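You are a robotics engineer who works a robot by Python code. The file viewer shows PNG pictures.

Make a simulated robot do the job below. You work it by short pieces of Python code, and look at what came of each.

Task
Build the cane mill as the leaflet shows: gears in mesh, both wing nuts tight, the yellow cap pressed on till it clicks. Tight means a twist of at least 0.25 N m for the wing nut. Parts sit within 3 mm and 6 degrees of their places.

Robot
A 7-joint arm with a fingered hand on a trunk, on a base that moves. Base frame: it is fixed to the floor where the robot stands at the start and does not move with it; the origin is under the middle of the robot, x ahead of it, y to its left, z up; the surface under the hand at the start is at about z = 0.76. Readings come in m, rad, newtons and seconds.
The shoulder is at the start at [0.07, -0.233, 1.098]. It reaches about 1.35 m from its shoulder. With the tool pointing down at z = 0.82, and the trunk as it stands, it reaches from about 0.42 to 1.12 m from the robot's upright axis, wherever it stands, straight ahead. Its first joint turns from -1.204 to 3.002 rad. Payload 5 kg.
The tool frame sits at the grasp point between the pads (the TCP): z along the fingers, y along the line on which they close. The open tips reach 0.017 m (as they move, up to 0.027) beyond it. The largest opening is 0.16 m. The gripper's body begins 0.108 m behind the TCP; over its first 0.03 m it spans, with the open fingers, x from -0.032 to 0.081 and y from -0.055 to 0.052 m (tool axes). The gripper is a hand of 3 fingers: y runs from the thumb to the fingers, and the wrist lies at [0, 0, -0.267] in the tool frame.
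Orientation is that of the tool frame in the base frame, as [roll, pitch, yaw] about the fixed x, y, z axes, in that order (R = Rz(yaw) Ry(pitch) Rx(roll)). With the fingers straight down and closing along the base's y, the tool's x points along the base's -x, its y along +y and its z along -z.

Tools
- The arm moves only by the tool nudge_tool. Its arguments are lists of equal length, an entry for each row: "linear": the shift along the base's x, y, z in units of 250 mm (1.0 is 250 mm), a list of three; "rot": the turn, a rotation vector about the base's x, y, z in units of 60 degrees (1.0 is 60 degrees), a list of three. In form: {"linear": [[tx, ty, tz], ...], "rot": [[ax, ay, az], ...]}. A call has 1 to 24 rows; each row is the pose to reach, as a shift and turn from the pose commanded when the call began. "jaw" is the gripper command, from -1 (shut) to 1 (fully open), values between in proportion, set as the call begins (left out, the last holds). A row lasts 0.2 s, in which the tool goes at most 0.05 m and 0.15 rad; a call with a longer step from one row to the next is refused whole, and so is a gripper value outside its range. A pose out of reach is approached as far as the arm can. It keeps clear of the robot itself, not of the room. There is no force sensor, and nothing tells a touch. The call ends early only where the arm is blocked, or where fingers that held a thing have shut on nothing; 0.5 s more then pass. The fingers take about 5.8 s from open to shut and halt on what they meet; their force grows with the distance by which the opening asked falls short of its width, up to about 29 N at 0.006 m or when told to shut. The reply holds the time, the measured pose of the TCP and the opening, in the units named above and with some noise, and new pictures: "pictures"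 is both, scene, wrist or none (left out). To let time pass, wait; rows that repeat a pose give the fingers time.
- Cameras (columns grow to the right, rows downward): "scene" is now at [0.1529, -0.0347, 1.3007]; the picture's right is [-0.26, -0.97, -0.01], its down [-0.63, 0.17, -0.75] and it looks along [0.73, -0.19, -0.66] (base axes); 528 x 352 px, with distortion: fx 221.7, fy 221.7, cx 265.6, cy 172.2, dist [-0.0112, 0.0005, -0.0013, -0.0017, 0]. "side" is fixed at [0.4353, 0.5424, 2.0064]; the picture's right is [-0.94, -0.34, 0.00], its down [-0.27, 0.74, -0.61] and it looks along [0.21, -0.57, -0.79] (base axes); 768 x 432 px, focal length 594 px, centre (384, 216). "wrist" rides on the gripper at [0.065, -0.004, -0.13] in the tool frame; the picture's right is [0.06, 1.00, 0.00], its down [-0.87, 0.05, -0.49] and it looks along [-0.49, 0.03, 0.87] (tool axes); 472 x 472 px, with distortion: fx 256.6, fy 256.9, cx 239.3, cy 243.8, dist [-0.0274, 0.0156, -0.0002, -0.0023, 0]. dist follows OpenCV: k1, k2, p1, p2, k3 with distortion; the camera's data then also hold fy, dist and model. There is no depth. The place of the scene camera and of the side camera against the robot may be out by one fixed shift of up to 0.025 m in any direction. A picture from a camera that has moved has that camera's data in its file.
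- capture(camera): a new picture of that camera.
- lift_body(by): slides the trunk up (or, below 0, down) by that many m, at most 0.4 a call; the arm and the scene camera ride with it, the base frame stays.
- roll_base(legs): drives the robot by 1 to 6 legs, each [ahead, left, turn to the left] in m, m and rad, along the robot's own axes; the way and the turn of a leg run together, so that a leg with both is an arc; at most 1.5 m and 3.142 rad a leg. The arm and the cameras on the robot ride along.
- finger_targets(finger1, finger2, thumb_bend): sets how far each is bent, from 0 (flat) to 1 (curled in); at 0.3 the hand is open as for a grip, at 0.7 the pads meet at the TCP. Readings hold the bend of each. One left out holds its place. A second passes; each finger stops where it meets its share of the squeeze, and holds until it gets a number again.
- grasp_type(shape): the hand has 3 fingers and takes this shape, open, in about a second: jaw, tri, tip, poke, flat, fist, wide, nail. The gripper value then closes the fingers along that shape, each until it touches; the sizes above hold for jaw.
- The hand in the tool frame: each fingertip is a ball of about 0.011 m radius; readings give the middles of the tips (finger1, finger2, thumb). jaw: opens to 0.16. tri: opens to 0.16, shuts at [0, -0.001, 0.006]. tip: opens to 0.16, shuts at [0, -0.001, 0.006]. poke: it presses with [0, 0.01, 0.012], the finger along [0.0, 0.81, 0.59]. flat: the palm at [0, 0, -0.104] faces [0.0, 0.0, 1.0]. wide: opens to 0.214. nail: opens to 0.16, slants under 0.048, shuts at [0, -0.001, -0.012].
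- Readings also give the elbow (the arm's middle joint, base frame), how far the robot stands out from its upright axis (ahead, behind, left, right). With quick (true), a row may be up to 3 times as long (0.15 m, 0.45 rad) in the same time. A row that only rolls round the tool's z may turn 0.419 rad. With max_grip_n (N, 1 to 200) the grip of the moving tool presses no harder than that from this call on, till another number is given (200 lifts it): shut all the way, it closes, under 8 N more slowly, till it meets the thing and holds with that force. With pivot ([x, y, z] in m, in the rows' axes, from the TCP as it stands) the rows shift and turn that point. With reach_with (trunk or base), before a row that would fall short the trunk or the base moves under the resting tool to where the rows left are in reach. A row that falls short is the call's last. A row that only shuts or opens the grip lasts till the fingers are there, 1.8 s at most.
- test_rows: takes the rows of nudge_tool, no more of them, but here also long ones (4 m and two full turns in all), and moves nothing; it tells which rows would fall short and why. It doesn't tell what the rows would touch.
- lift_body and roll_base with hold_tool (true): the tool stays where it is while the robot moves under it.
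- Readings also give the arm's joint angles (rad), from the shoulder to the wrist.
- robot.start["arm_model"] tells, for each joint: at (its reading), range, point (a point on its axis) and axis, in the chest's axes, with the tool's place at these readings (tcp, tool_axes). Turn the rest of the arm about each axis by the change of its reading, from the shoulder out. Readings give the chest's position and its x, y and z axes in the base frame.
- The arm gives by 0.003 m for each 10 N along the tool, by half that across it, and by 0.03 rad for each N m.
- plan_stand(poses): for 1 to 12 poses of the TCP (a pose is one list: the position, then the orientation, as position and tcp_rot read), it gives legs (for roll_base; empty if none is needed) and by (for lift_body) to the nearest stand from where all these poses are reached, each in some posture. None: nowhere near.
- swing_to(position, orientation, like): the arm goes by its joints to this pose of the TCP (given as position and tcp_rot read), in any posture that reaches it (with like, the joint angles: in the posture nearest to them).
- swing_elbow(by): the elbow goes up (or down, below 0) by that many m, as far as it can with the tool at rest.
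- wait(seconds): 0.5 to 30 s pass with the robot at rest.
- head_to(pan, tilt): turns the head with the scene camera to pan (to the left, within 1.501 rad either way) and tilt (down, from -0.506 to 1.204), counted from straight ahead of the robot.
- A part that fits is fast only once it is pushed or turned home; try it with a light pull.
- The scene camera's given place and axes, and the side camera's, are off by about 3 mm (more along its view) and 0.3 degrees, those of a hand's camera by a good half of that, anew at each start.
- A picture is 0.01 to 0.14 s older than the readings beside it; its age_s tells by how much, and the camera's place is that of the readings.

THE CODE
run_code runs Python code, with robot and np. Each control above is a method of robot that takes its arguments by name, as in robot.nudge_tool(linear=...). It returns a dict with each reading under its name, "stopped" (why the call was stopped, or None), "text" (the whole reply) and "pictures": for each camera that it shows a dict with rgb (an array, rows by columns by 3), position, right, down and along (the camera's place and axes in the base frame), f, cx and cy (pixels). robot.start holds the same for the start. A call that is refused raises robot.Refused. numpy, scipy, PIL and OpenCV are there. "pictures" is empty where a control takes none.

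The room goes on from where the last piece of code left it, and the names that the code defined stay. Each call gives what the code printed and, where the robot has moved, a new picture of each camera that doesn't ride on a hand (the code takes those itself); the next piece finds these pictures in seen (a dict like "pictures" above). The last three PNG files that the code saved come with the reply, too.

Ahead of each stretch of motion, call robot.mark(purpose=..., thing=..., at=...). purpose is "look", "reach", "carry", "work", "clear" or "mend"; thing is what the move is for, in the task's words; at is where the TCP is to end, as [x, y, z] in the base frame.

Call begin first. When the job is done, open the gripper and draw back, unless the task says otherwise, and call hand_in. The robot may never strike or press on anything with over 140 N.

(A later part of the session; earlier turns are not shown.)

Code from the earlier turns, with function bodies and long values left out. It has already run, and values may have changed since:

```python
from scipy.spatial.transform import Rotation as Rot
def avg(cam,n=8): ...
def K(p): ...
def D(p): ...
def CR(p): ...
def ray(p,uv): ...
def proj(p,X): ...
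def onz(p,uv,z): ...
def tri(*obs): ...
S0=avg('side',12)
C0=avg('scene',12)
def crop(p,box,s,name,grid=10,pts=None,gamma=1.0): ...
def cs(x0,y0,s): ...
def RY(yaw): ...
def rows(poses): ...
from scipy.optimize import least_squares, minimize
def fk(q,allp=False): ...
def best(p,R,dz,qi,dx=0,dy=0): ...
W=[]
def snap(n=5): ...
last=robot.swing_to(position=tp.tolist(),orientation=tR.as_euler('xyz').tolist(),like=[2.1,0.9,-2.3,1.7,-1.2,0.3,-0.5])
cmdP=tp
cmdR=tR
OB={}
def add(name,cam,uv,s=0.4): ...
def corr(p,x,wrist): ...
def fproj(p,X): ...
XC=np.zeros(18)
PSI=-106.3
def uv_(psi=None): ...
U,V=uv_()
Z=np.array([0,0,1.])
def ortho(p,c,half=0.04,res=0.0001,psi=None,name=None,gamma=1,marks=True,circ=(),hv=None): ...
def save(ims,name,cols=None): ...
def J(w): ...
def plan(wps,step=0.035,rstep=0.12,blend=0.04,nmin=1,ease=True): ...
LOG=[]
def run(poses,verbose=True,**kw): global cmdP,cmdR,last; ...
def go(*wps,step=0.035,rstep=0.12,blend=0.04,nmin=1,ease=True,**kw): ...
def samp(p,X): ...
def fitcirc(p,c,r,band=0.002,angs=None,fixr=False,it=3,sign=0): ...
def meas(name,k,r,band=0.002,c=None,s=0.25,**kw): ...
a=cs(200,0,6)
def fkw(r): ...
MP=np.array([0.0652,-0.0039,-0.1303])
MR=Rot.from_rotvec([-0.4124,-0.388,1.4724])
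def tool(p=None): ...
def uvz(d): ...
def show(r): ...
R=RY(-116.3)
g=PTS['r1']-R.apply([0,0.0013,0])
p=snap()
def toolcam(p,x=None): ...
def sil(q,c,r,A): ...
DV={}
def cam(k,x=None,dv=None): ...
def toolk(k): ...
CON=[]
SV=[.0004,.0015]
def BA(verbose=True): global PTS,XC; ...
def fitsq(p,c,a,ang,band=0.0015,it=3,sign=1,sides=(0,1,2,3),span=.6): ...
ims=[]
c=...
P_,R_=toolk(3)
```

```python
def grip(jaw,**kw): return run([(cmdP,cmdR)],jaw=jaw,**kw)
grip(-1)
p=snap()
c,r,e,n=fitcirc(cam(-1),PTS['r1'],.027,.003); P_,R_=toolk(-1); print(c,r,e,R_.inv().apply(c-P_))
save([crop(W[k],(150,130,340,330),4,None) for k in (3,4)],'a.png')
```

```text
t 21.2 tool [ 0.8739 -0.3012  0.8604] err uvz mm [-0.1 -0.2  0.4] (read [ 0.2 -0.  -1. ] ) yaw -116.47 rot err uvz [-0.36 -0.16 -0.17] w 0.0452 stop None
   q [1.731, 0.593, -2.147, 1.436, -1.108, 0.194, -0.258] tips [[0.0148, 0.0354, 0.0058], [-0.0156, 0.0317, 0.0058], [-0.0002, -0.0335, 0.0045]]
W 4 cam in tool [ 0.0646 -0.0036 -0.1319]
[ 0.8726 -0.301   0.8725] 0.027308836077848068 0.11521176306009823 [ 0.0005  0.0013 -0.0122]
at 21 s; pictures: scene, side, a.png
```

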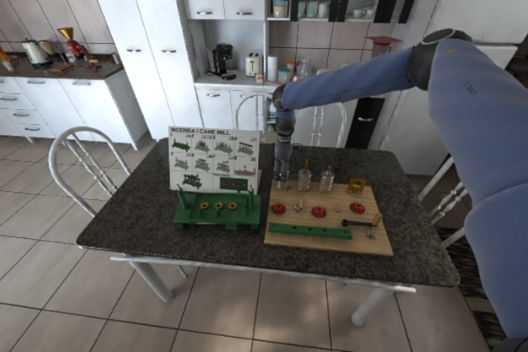

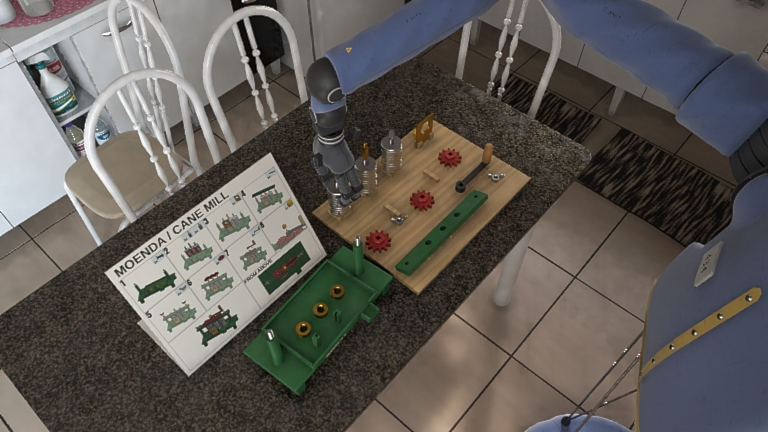

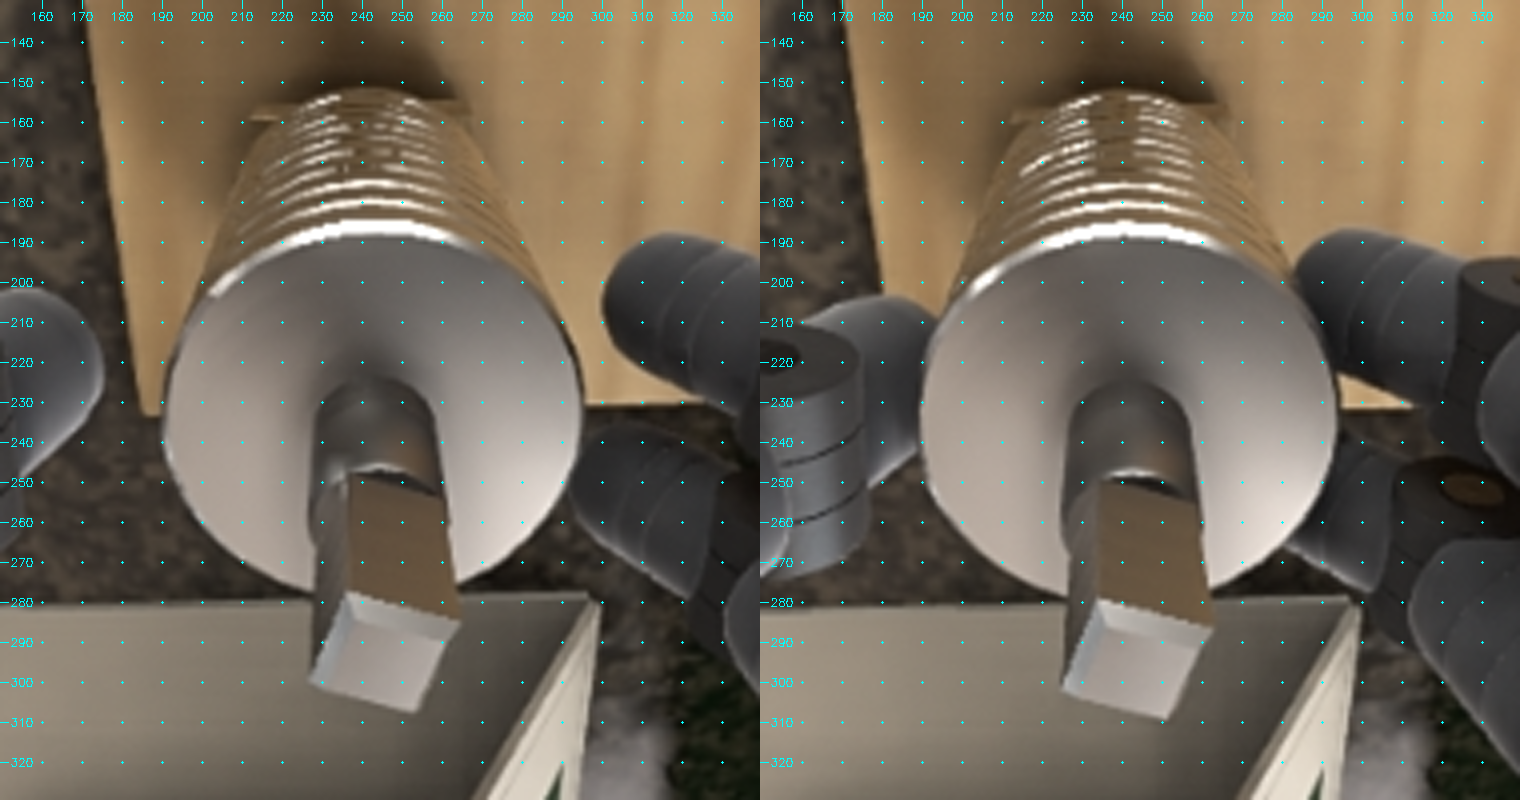

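```python
R=RY(PSI); t=PTS['b1']-R.apply([0.0005,0.0013,0]); t[2]=0.965
robot.mark(purpose='carry',thing='first side roller',at=[t[0],t[1],0.90])
go((cmdP+[0,0,0.085],None),([0.83,-0.19,0.995],RY(-112)),(t,R),step=0.035,blend=0.04)
p=snap()
save([crop(W[k],(150,130,340,330),4,None) for k in (4,5)],'a.png')
crop(p,(100,0,400,260),5,'b.png')
S=avg('side',6); crop(S,(235,245,365,370),8,'c.png')
```

```text
t 25.3 tool [0.8075 0.059  0.964 ] err uvz mm [ 1.1  0.8 -1. ] (read [ 1.2 -0.3 -1.5] ) yaw -106.39 rot err uvz [-0.34 -0.   -0.09] w 0.0452 stop None
   q [1.794, 0.19, -1.967, 1.525, -1.227, 0.234, 0.047] tips [[0.0148, 0.0354, 0.0058], [-0.0156, 0.0317, 0.0058], [-0.0002, -0.0335, 0.0045]]
W 5 cam in tool [ 0.0651 -0.005  -0.1308]
at 25 s; pictures: scene, side, a.png, b.png, c.png
```

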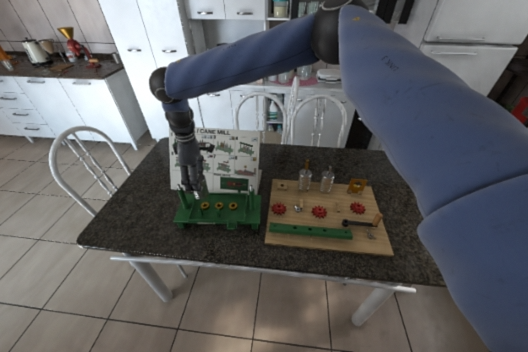

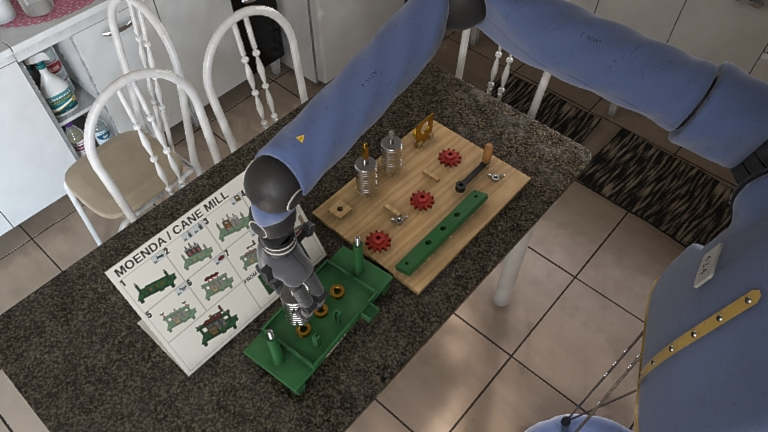

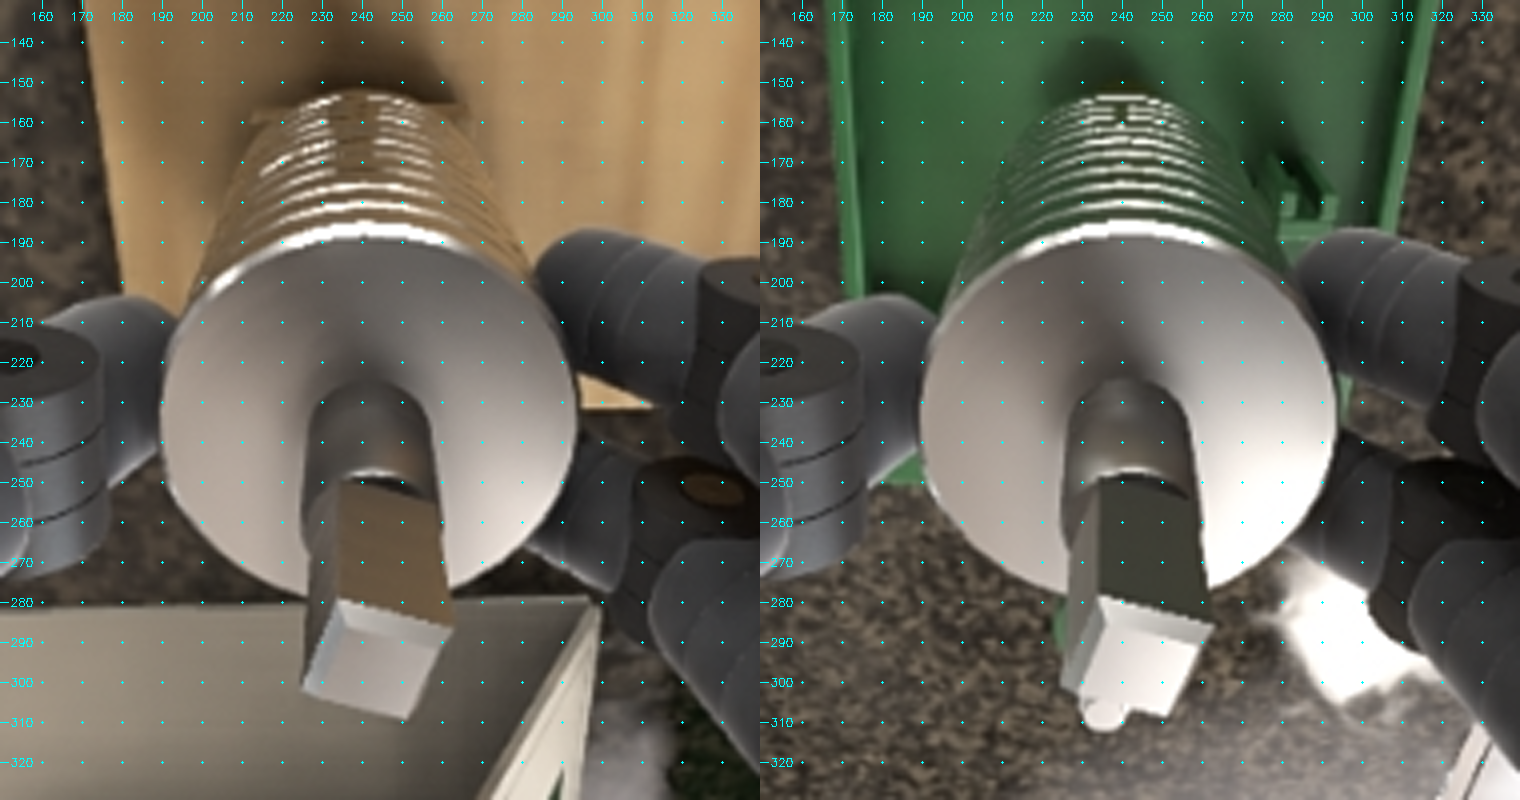

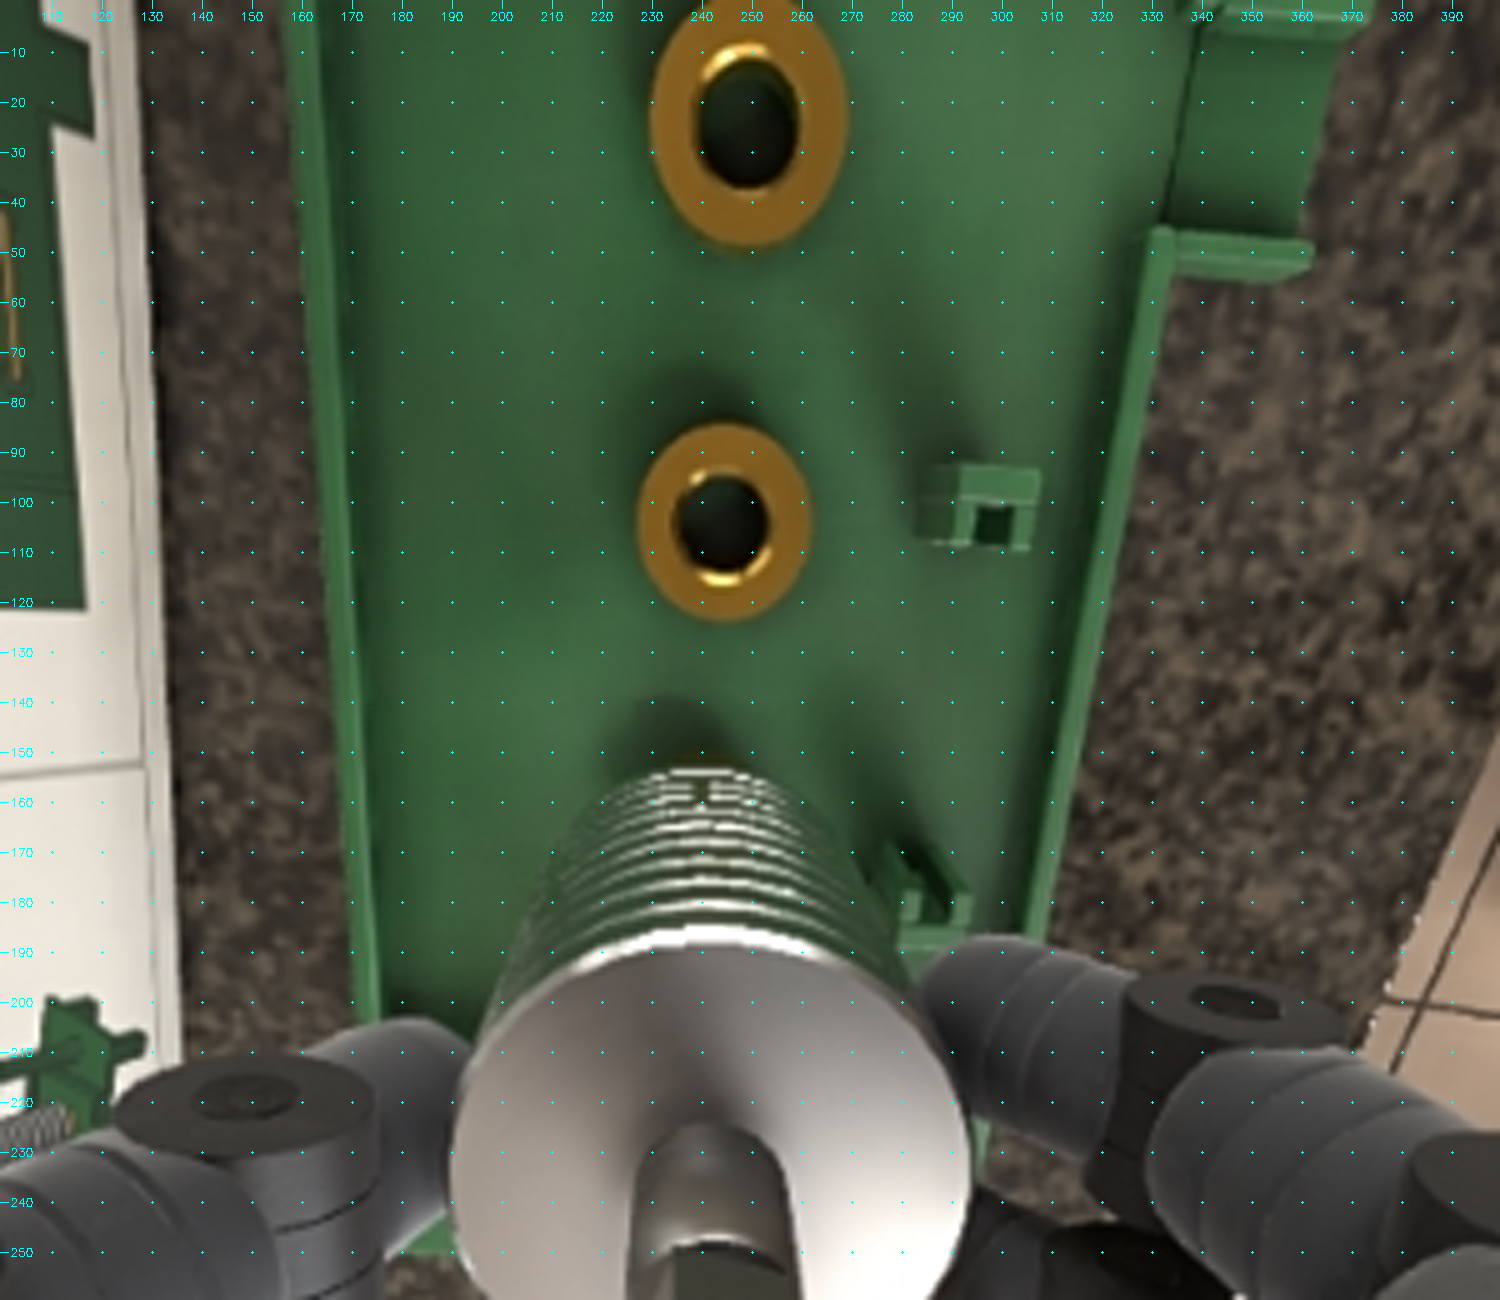

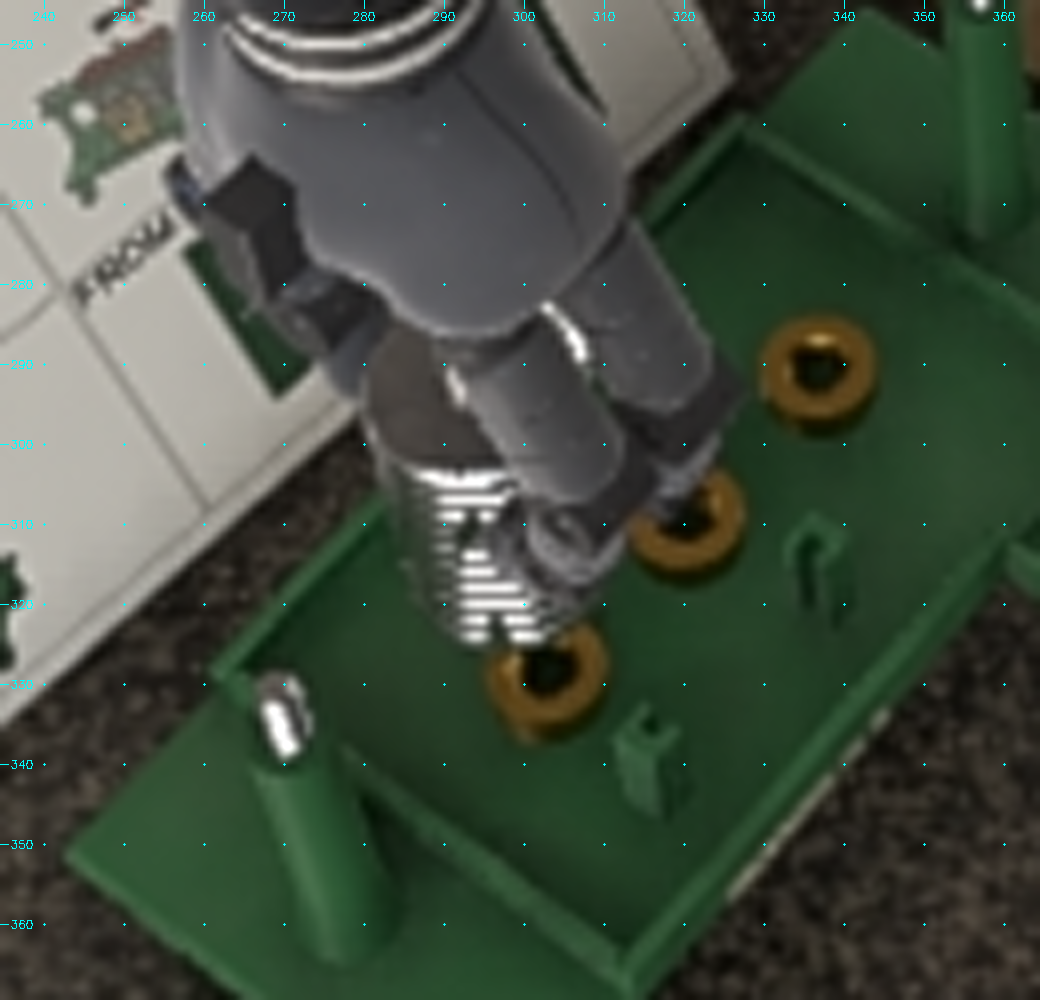

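```python
ims=[]
for n,k,r,kw in [('b2',5,.016,{}),('b3',5,.016,dict(angs=range(40,320,5)))]:
    c,r=meas(n,k,r,0.003,s=.15,**kw); ims.append(ortho(cam(k),c,0.025,0.00012,circ=[r]))
    print(fitcirc(cam(k),c,.008,.002,sign=1))
add('sL',5,(150+(1106-760)/4-.5,130+714/4-.5),1.0)
CON[:]=[lambda P:(P['b1']+P['b3']-2*P['b2'])/1e-4,lambda P:(P['b1'][2]-P['b3'][2])/1e-4,lambda P:(P['sL']+P['sR']-2*P['b2'])[:2]/1e-4,lambda P:(P['sL'][2]-P['sR'][2])/1e-4,
 lambda P:np.cross(P['sL']-P['sR'],P['b1']-P['b3'])[2]/.275/1e-4]
BA(['b1','b2','b3','sL','sR','r1'])
d=PTS['b3']-PTS['b1']; print(np.linalg.norm(d),np.degrees(np.arctan2(d[1],d[0])))
def intool(k,X): P_,R_=toolk(k); return R_.inv().apply(X-P_)
def fromtool(k,x): P_,R_=toolk(k); return R_.apply(x)+P_
def roller(k,zt=-0.0122,h=0.0447,ang=-15,a=.004):
    c,r,e,n=fitcirc(cam(k),fromtool(k,[0.0005,0.0013,zt]),.027,.003)
    return c,r
for k,uv4 in ((3,[(357,620),(444,641),(416,713),(327,690)]),(5,[(1109-760,626),(1198-760,646),(1168-760,718),(1080-760,696)])):
    c,r=roller(k); Q=np.array([onz(cam(k),cs(150,130,4)(*q),c[2]+0.0447) for q in uv4]); t_=Q.mean(0)
    print(k,c,r,'in tool',intool(k,c),intool(k,t_),'top-disc uvz',uvz(t_-c),'to b1',uvz(c-PTS['b1']))
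save(ims,'a.png')
crop(S,(320,190,365,230),14,'b.png',pts=fproj(cam('S'),[[*PTS['r1'][:2],z] for z in (.768,.775,.782,.789)]))
```

```text
b2 5 [0.7884 0.0017 0.8263] r 16.11 e 0.10 n 72
(array([0.7886, 0.0017, 0.8263]), np.float64(0.008321235333568485), np.float64(0.06721655312192862), 72)
b3 5 [ 0.772  -0.0542  0.8258] r 16.17 e 0.01 n 56
(array([ 0.7721, -0.054 ,  0.8258]), np.float64(0.008440726486197758), np.float64(0.06822523628516146), 72)
cost 38.61982889840844 mount [ 0.0003  0.001   0.0009 -0.0008  0.0014 -0.0012] sd [0.001  0.0011 0.0014 0.0015 0.0016 0.0015]
{0: [0.0, 0.0, -0.0, 0.5, -0.1, 0.2], 1: [0.2, -0.0, 0.2, -0.1, 0.4, 0.6], 2: [-0.7, -0.1, -0.6, -1.5, -0.5, 0.7], 3: [0.2, -0.3, 0.3, 0.4, -0.2, -0.7], 5: [0.1, 0.3, -0.0, 0.9, -0.1, -0.3]}
r1 [ 0.8726 -0.3005  0.8727] [0.001  0.0009 0.0019] {'S': 0.8, 'C': 0.3, 1: 0.1, 2: 0.3, 3: 0.1}
b1 [0.8047 0.0585 0.8268] [0.001  0.001  0.0018] {'S': 0.3, 'C': 0.5, 1: 0.1, 2: 0.1}
b2 [0.7884 0.0028 0.8268] [0.001  0.0009 0.0018] {'S': 0.3, 'C': 0.1, 1: 0.1, 2: 0.1, 5: 0.1}
b3 [ 0.7721 -0.0529  0.8268] [0.0009 0.0009 0.0018] {'S': 0.3, 'C': 0.2, 1: 0.3, 5: 0.0}
sL [0.8271 0.1348 0.9445] [0.0011 0.0012 0.0018] {'S': 0.2, 'C': 0.3, 5: 0.8}
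sR [ 0.7497 -0.1292  0.9445] [0.0009 0.001  0.0018] {'S': 0.6, 'C': 0.6, 1: 0.4}
0.11605874722491241 -106.3427990509424
3 [ 0.8721 -0.3013  0.8729] 0.02753071649642191 in tool [ 0.0016  0.0023 -0.0122] [ 0.0004  0.003  -0.0569] top-disc uvz [-0.0013 -0.0002  0.0447] to b1 [0.3264 0.1656 0.046 ]
5 [0.806  0.0586 0.9762] 0.027660202616967493 in tool [ 0.0011  0.0015 -0.0122] [-0.0003  0.0024 -0.0569] top-disc uvz [-0.0014 -0.0006  0.0447] to b1 [-0.0004  0.0011  0.1493]
at 25 s; pictures: a.png, b.png
```

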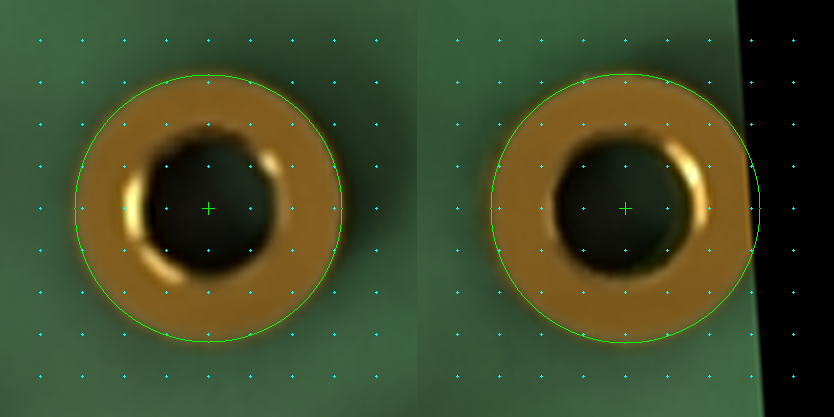

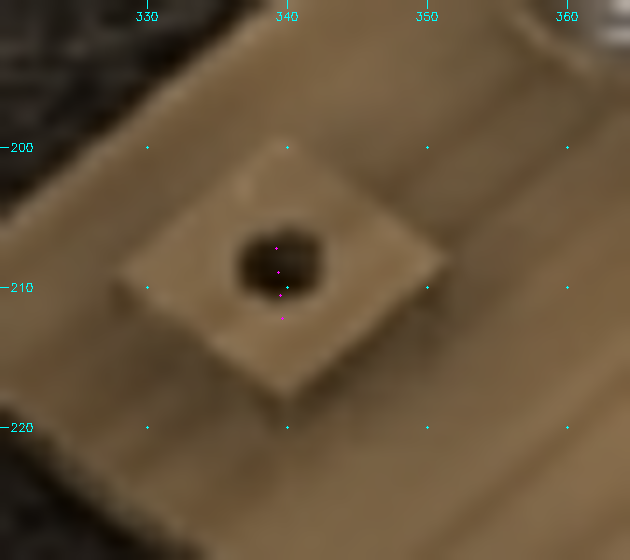

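```python
stub=intool(3,PTS['r1']-[0,0,.104])+[0,-.0008,0]; print(stub)
e=fromtool(5,stub)-PTS['b1']; print(uvz(e))
go((cmdP-e+[0,0,0.004],None),step=0.02)
p=snap()
def offs(k,name,r,**kw):
    c,r,e,n=fitcirc(cam(k),PTS[name],r,.003,**kw); print(name,'seen-model uvz',uvz(c-PTS[name])*1e3,'r',r,e); return c-PTS[name]
o=offs(-1,'b2',.016)
e=fromtool(-1,stub)-PTS['b1']-o; print(uvz(e)*1e3)
crop(p,(100,0,400,260),4,'b.png')
```

```text
[0.0005 0.0008 0.092 ]
[-0.0012  0.0012  0.0451]
t 26.5 tool [0.8054 0.0593 0.922 ] err uvz mm [ 0.2 -0.1 -1.9] (read [0.4 0.4 0.1] ) yaw -106.31 rot err uvz [ 0.04  0.06 -0.01] w 0.0452 stop None
   q [1.754, 0.183, -1.995, 1.518, -1.189, 0.192, 0.051] tips [[0.0148, 0.0354, 0.0058], [-0.0156, 0.0317, 0.0058], [-0.0002, -0.0335, 0.0045]]
W 6 cam in tool [ 0.0648 -0.0034 -0.1284]
b2 seen-model uvz [-0.2195 -0.5444  0.    ] r 0.01597794947970002 0.009011355596767051
[-0.3528  0.1873  3.1067]
at 27 s; pictures: scene, side, b.png
```

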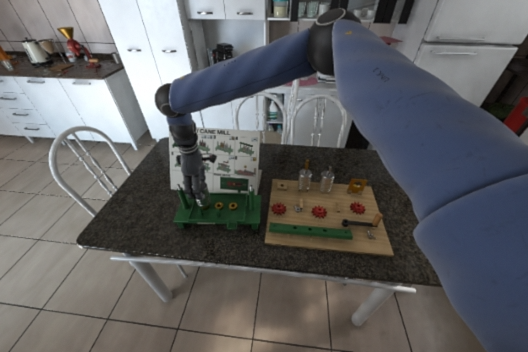

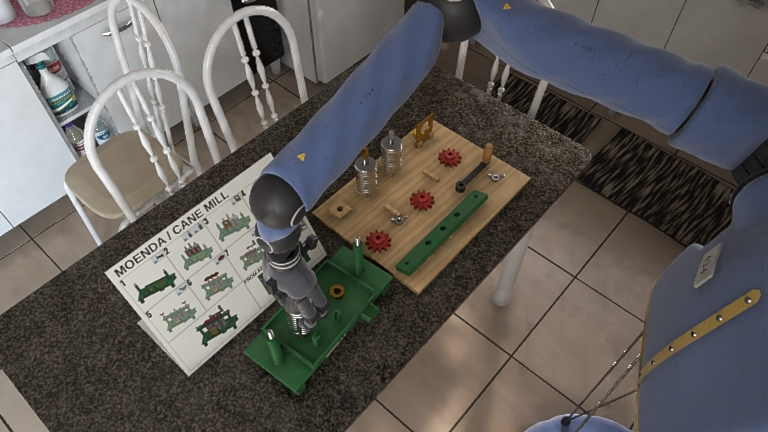

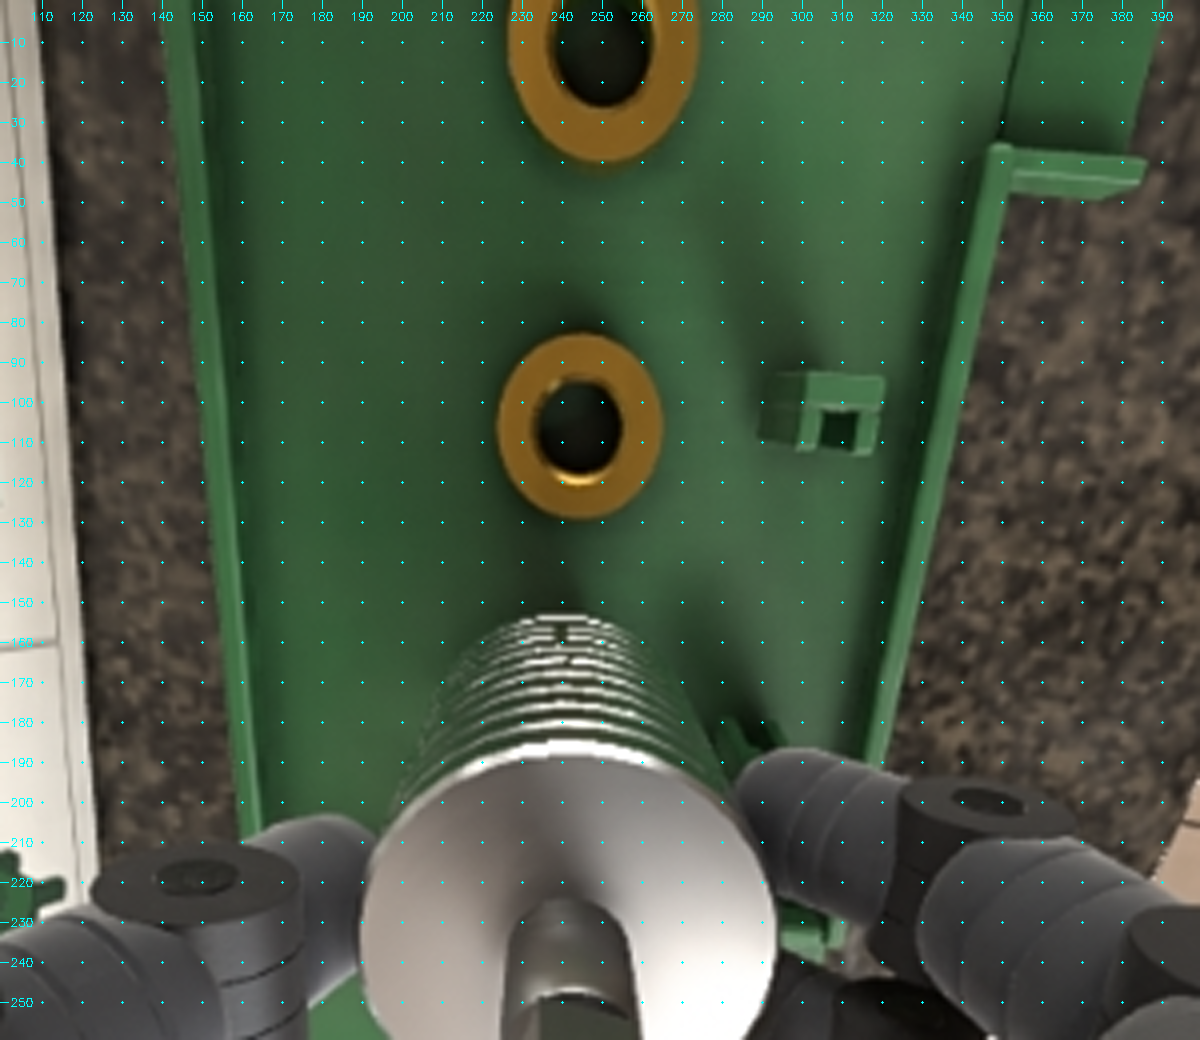

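```python
t=cmdP+0.0003*U; t[2]=0.9025
go((t,None),step=0.006)
p=snap(); o=offs(-1,'b2',.016)
save([crop(W[k],(150,60,340,330),4,None) for k in (6,7)],'a.png')
```

```text
t 28.0 tool [0.8053 0.0606 0.9038] err uvz mm [-1.3 -0.5  1.3] (read [-2.   0.6  0. ] ) yaw -106.35 rot err uvz [-0.07 -0.03 -0.05] w 0.0452 stop None
   q [1.73, 0.178, -2.004, 1.504, -1.176, 0.176, 0.045] tips [[0.0148, 0.0354, 0.0058], [-0.0156, 0.0317, 0.0058], [-0.0002, -0.0335, 0.0045]]
W 7 cam in tool [ 0.0654 -0.0029 -0.1318]
b2 seen-model uvz [-0.3462 -1.3316  0.    ] r 0.01613955323366629 0.0052159273160670705
at 28 s; pictures: scene, side, a.png
```

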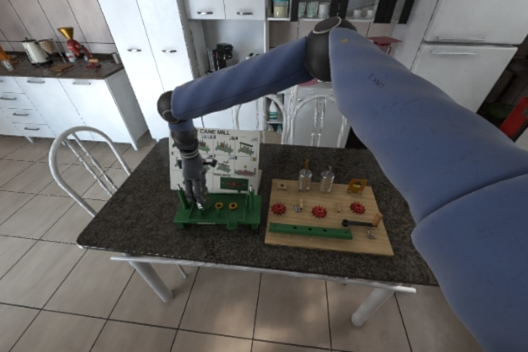

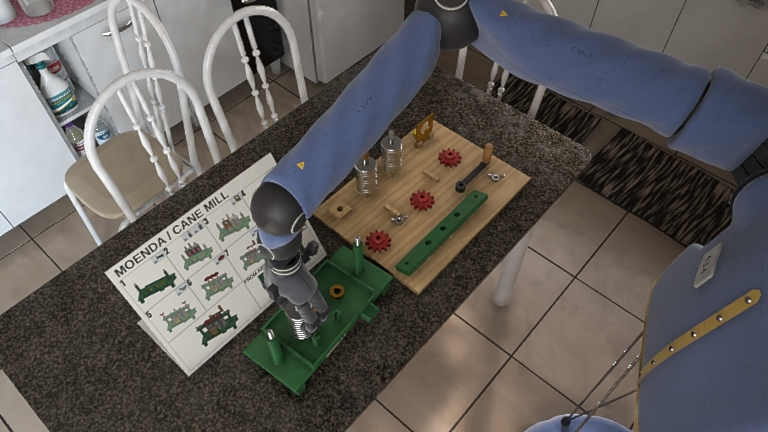

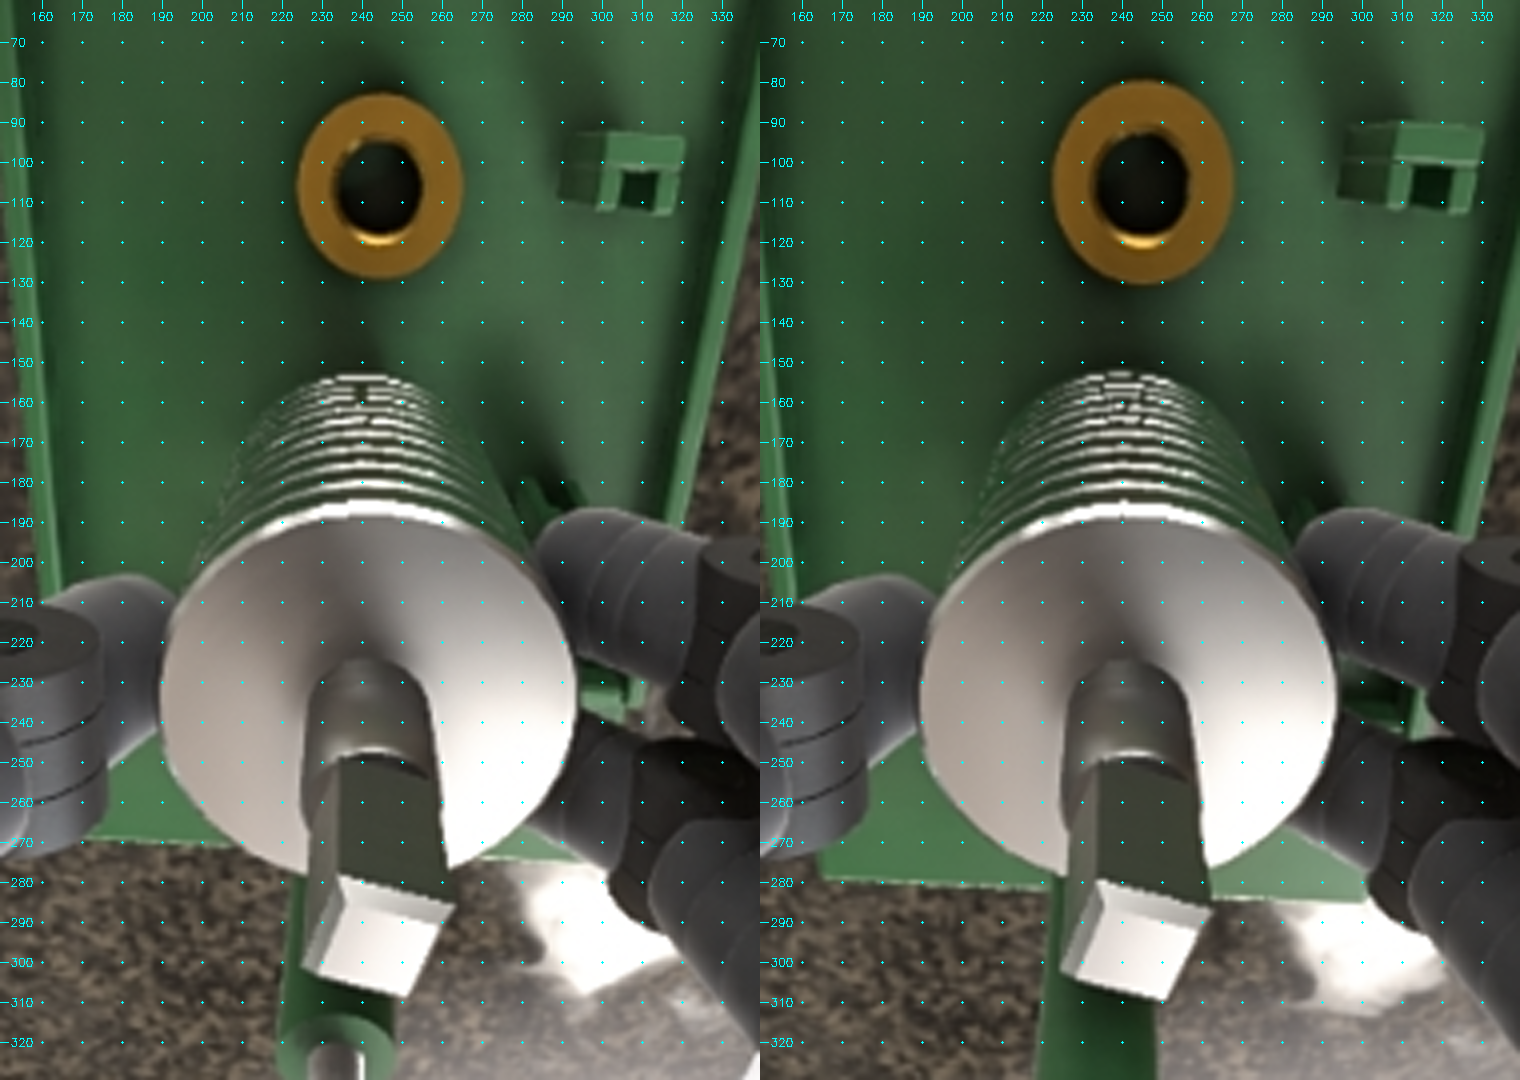

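```python
def fuse(p):
    # average the pose reading and the picture's own pose
    if 'raw' not in p: p['raw']={k:p[k].copy() for k in ('position','right','down','along')}
    P1,R1=tool(p['raw']); Pm=(P1+p['P'])/2; Rm=Rot.concatenate([R1,p['R']]).mean()
    p['position']=Pm+Rm.apply(MP); p['right'],p['down'],p['along']=(Rm*MR).as_matrix().T
def remount():
    L=[(p['P'],p['R'],p.get('raw',p)['position'],CR(p.get('raw',p))) for p in W[:2]]+[l[:4] for l in LOG]
    A=np.array([R.inv().apply(c-P) for P,R,c,C in L]); B=np.array([(R.inv()*Rot.from_matrix(C)).as_rotvec() for P,R,c,C in L]); return A.mean(0),A.std(0),B.mean(0),B.std(0)
print(remount())
MP=np.array([0.0652,-0.0040,-0.1303]); MR=Rot.from_rotvec(remount()[2])
for p in W: fuse(p)
def snap(n=5):
    p=avg('wrist',n); p['P']=np.array(last['position']); p['R']=Rot.from_euler('xyz',last['tcp_rot']); p['r']={k:v for k,v in last.items() if k!='pictures'}; p['cmd']=(cmdP.copy(),cmdR); fuse(p); W.append(p)
    print('W',len(W)-1); return p
def now():
    P1,R1=tool(); return (P1+LOG[-1][0])/2,Rot.concatenate([R1,LOG[-1][1]]).mean()
def show(r):
    P_,R_=now()
    print('t',r['t'],'tool',P_,'err uvz mm',(uvz(P_-cmdP)*1e3).round(1),'yaw %.2f'%np.degrees(R_.as_euler('xyz')[2]),'rot err uvz',uvz(np.degrees((R_*cmdR.inv()).as_rotvec())).round(2),'w',r['grip_width'],'stop',r['stopped'])
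    print('   q',r['joint angles'],'tips',r['fingertips'])
t=PTS['b3'].copy(); t[2]=1.0
robot.mark(purpose='clear',thing='first side roller',at=t.tolist())
grip(J(0.076))
go((cmdP+[0,0,.075],None),(t,None),blend=.035)
p=snap(); crop(p,(100,0,400,400),3.5,'a.png')
```

```text
(array([ 0.0652, -0.004 , -0.1306]), array([0.0005, 0.0008, 0.0012]), array([-0.4115, -0.387 ,  1.4719]), array([0.0014, 0.0013, 0.0015]))
t 29.2 tool [0.8048 0.06   0.9023] err uvz mm [-0.6 -0.8 -0.2] yaw -106.40 rot err uvz [ 0.01  0.17 -0.1 ] w 0.0753 stop None
   q [1.728, 0.178, -2.004, 1.504, -1.175, 0.175, 0.044] tips [[0.0147, 0.0479, 0.0062], [-0.0154, 0.0476, 0.0061], [0.0002, -0.0498, 0.0044]]
t 31.3 tool [ 0.7738 -0.0536  0.9995] err uvz mm [ 0.2  1.8 -0.5] yaw -106.41 rot err uvz [ 0.07  0.22 -0.11] w 0.0756 stop None
   q [1.871, 0.394, -1.984, 1.738, -1.232, 0.218, 0.04] tips [[0.0147, 0.0479, 0.0062], [-0.0154, 0.0476, 0.0061], [0.0002, -0.0498, 0.0044]]
W 8
at 31 s; pictures: scene, side, a.png
```

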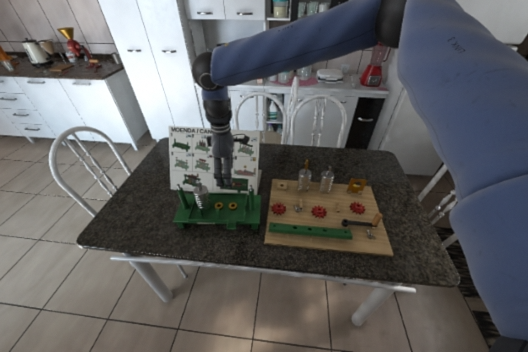

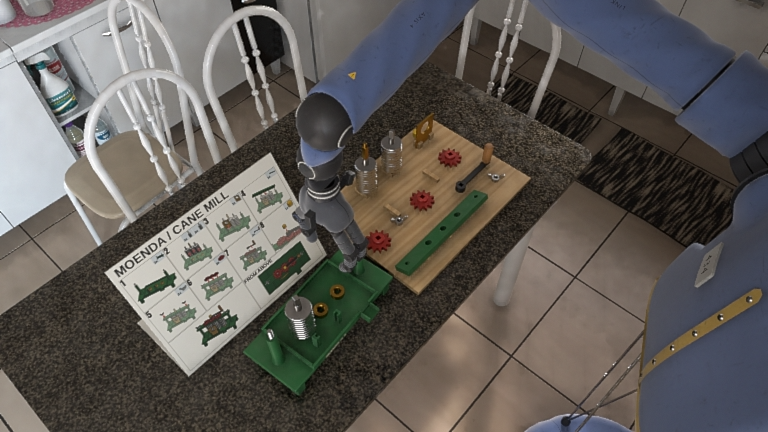

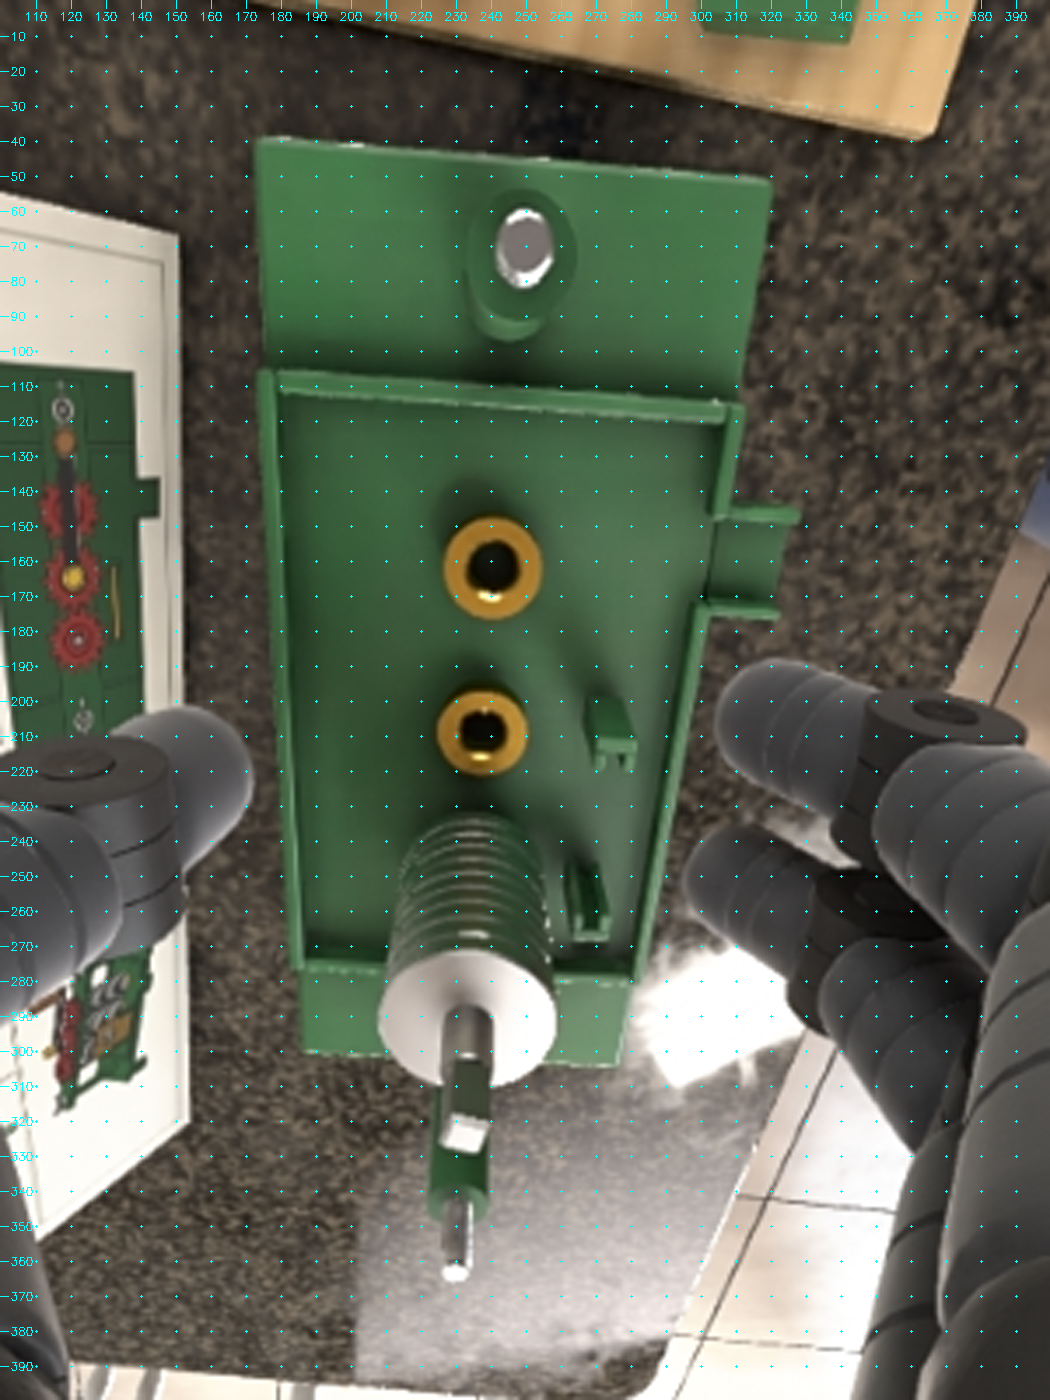

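```python
for n,k in [('b2',6),('b2',7),('b2',8),('b3',8)]: meas(n,k,.016,.003,s=.15)
meas('sR',8,.005,.002,s=.3,sign=-1)
a=cs(100,0,3.5); add('sL',8,a(456,1273),.4); add('baseBR',8,a(256,137),.5); add('baseFR',8,a(772,180),.5)
OB['sL'].pop(5)
SV[:]=[.0004,.0009]
BA(['b1','b2','b3','sL','sR','r1','r2','r3','r2t','baseFR'])
d=PTS['sR']-PTS['sL']; print(np.linalg.norm(d),np.degrees(np.arctan2(d[1],d[0])))
c,r,e,n=fitcirc(cam(8),PTS['b1']+[0,0,.089],.027,.003); print(uvz(c-PTS['b1']),r)
R=RY(PSI-5.5); g=PTS['r2']-R.apply([0,0.0013,0]); g[2]=0.860
robot.mark(purpose='reach',thing='middle roller',at=g.tolist())
go(([g[0],g[1],1.0],R),([g[0],g[1],0.915],R),blend=.04)
p=snap()
meas('r2',9,.027,.003);meas('r3',9,.027,.003,angs=range(70,290,5),s=.4)
crop(p,(100,0,400,330),4,'a.png')
```

```text
b2 6 [0.7881 0.003  0.8268] r 16.05 e 0.01 n 72
b2 7 [0.7879 0.0036 0.8268] r 16.08 e 0.00 n 72
b2 8 [0.7886 0.0025 0.8268] r 16.09 e 0.11 n 72
b3 8 [ 0.7722 -0.0532  0.8268] r 16.13 e 0.09 n 72
sR 8 [ 0.7497 -0.1296  0.9445] r 5.12 e 0.17 n 72
cost 41.42484470840652 mount [ 0.0006  0.0009  0.0002 -0.0019  0.003  -0.0009] sd [0.0009 0.001  0.0014 0.0014 0.0012 0.0012]
{3: [0.0, -0.4, 0.1, 0.1, -0.1, -0.1], 5: [0.3, 0.6, 0.1, 0.3, -0.2, 0.0], 6: [-0.0, -0.1, -0.0, -0.0, 0.0, -0.0], 7: [0.1, -0.6, -0.0, -0.2, -0.0, 0.1], 8: [-0.2, 0.4, -0.1, 0.3, 0.2, 0.1]}
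r1 [ 0.8714 -0.3006  0.8741] [0.0009 0.0008 0.0018] {'S': 0.6, 'C': 0.3, 1: 0.2, 2: 0.2, 3: 0.1}
r2 [ 0.8343 -0.3937  0.8729] [0.0009 0.0007 0.0017] {'S': 0.7, 'C': 0.5, 1: 0.1, 2: 0.2, 3: 0.5}
r3 [ 0.798  -0.4868  0.875 ] [0.001  0.0008 0.0021] {'S': 0.0, 'C': 0.3, 1: 0.0}
r2t [ 0.8344 -0.394   0.9475] [0.0009 0.0008 0.0017] {'S': 0.5, 'C': 0.6, 1: 0.2, 2: 0.1}
b1 [0.8035 0.0585 0.8281] [0.0009 0.0008 0.0017] {'S': 0.4, 'C': 0.5, 1: 0.1, 2: 0.2}
b2 [0.7873 0.0029 0.8281] [0.0009 0.0007 0.0017] {'S': 0.2, 'C': 0.2, 1: 0.0, 2: 0.1, 5: 0.1, 6: 0.0, 7: 0.0, 8: 0.1}
b3 [ 0.7711 -0.0527  0.8281] [0.0008 0.0007 0.0017] {'S': 0.1, 'C': 0.2, 1: 0.2, 5: 0.0, 8: 0.0}
sL [0.8258 0.1349 0.9462] [0.0009 0.0009 0.0016] {'S': 0.2, 'C': 0.4, 8: 0.3}
sR [ 0.7488 -0.1291  0.9462] [0.0008 0.0007 0.0016] {'S': 0.7, 'C': 0.7, 1: 0.2, 8: 0.0}
baseFR [ 0.6694 -0.1389  0.8123] [0.0009 0.0008 0.0019] {'S': 0.5, 'C': 1.1, 1: 0.4, 8: 0.1}
0.27501252119473174 -106.24893081623101
[-0.0005  0.0007  0.089 ] 0.027302486142963274
t 34.5 tool [ 0.8347 -0.3919  0.9143] err uvz mm [-1.9 -1.4 -0.7] yaw -112.04 rot err uvz [-0.21  0.11 -0.24] w 0.0756 stop None
   q [1.836, 0.756, -2.175, 1.55, -1.155, 0.197, -0.408] tips [[0.0147, 0.0479, 0.0062], [-0.0154, 0.0476, 0.0061], [0.0002, -0.0498, 0.0044]]
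W 9
r2 9 [ 0.8338 -0.3938  0.8729] r 27.39 e 0.25 n 72
r3 9 [ 0.7969 -0.4863  0.875 ] r 27.19 e 0.13 n 44
at 34 s; pictures: scene, side, a.png
```

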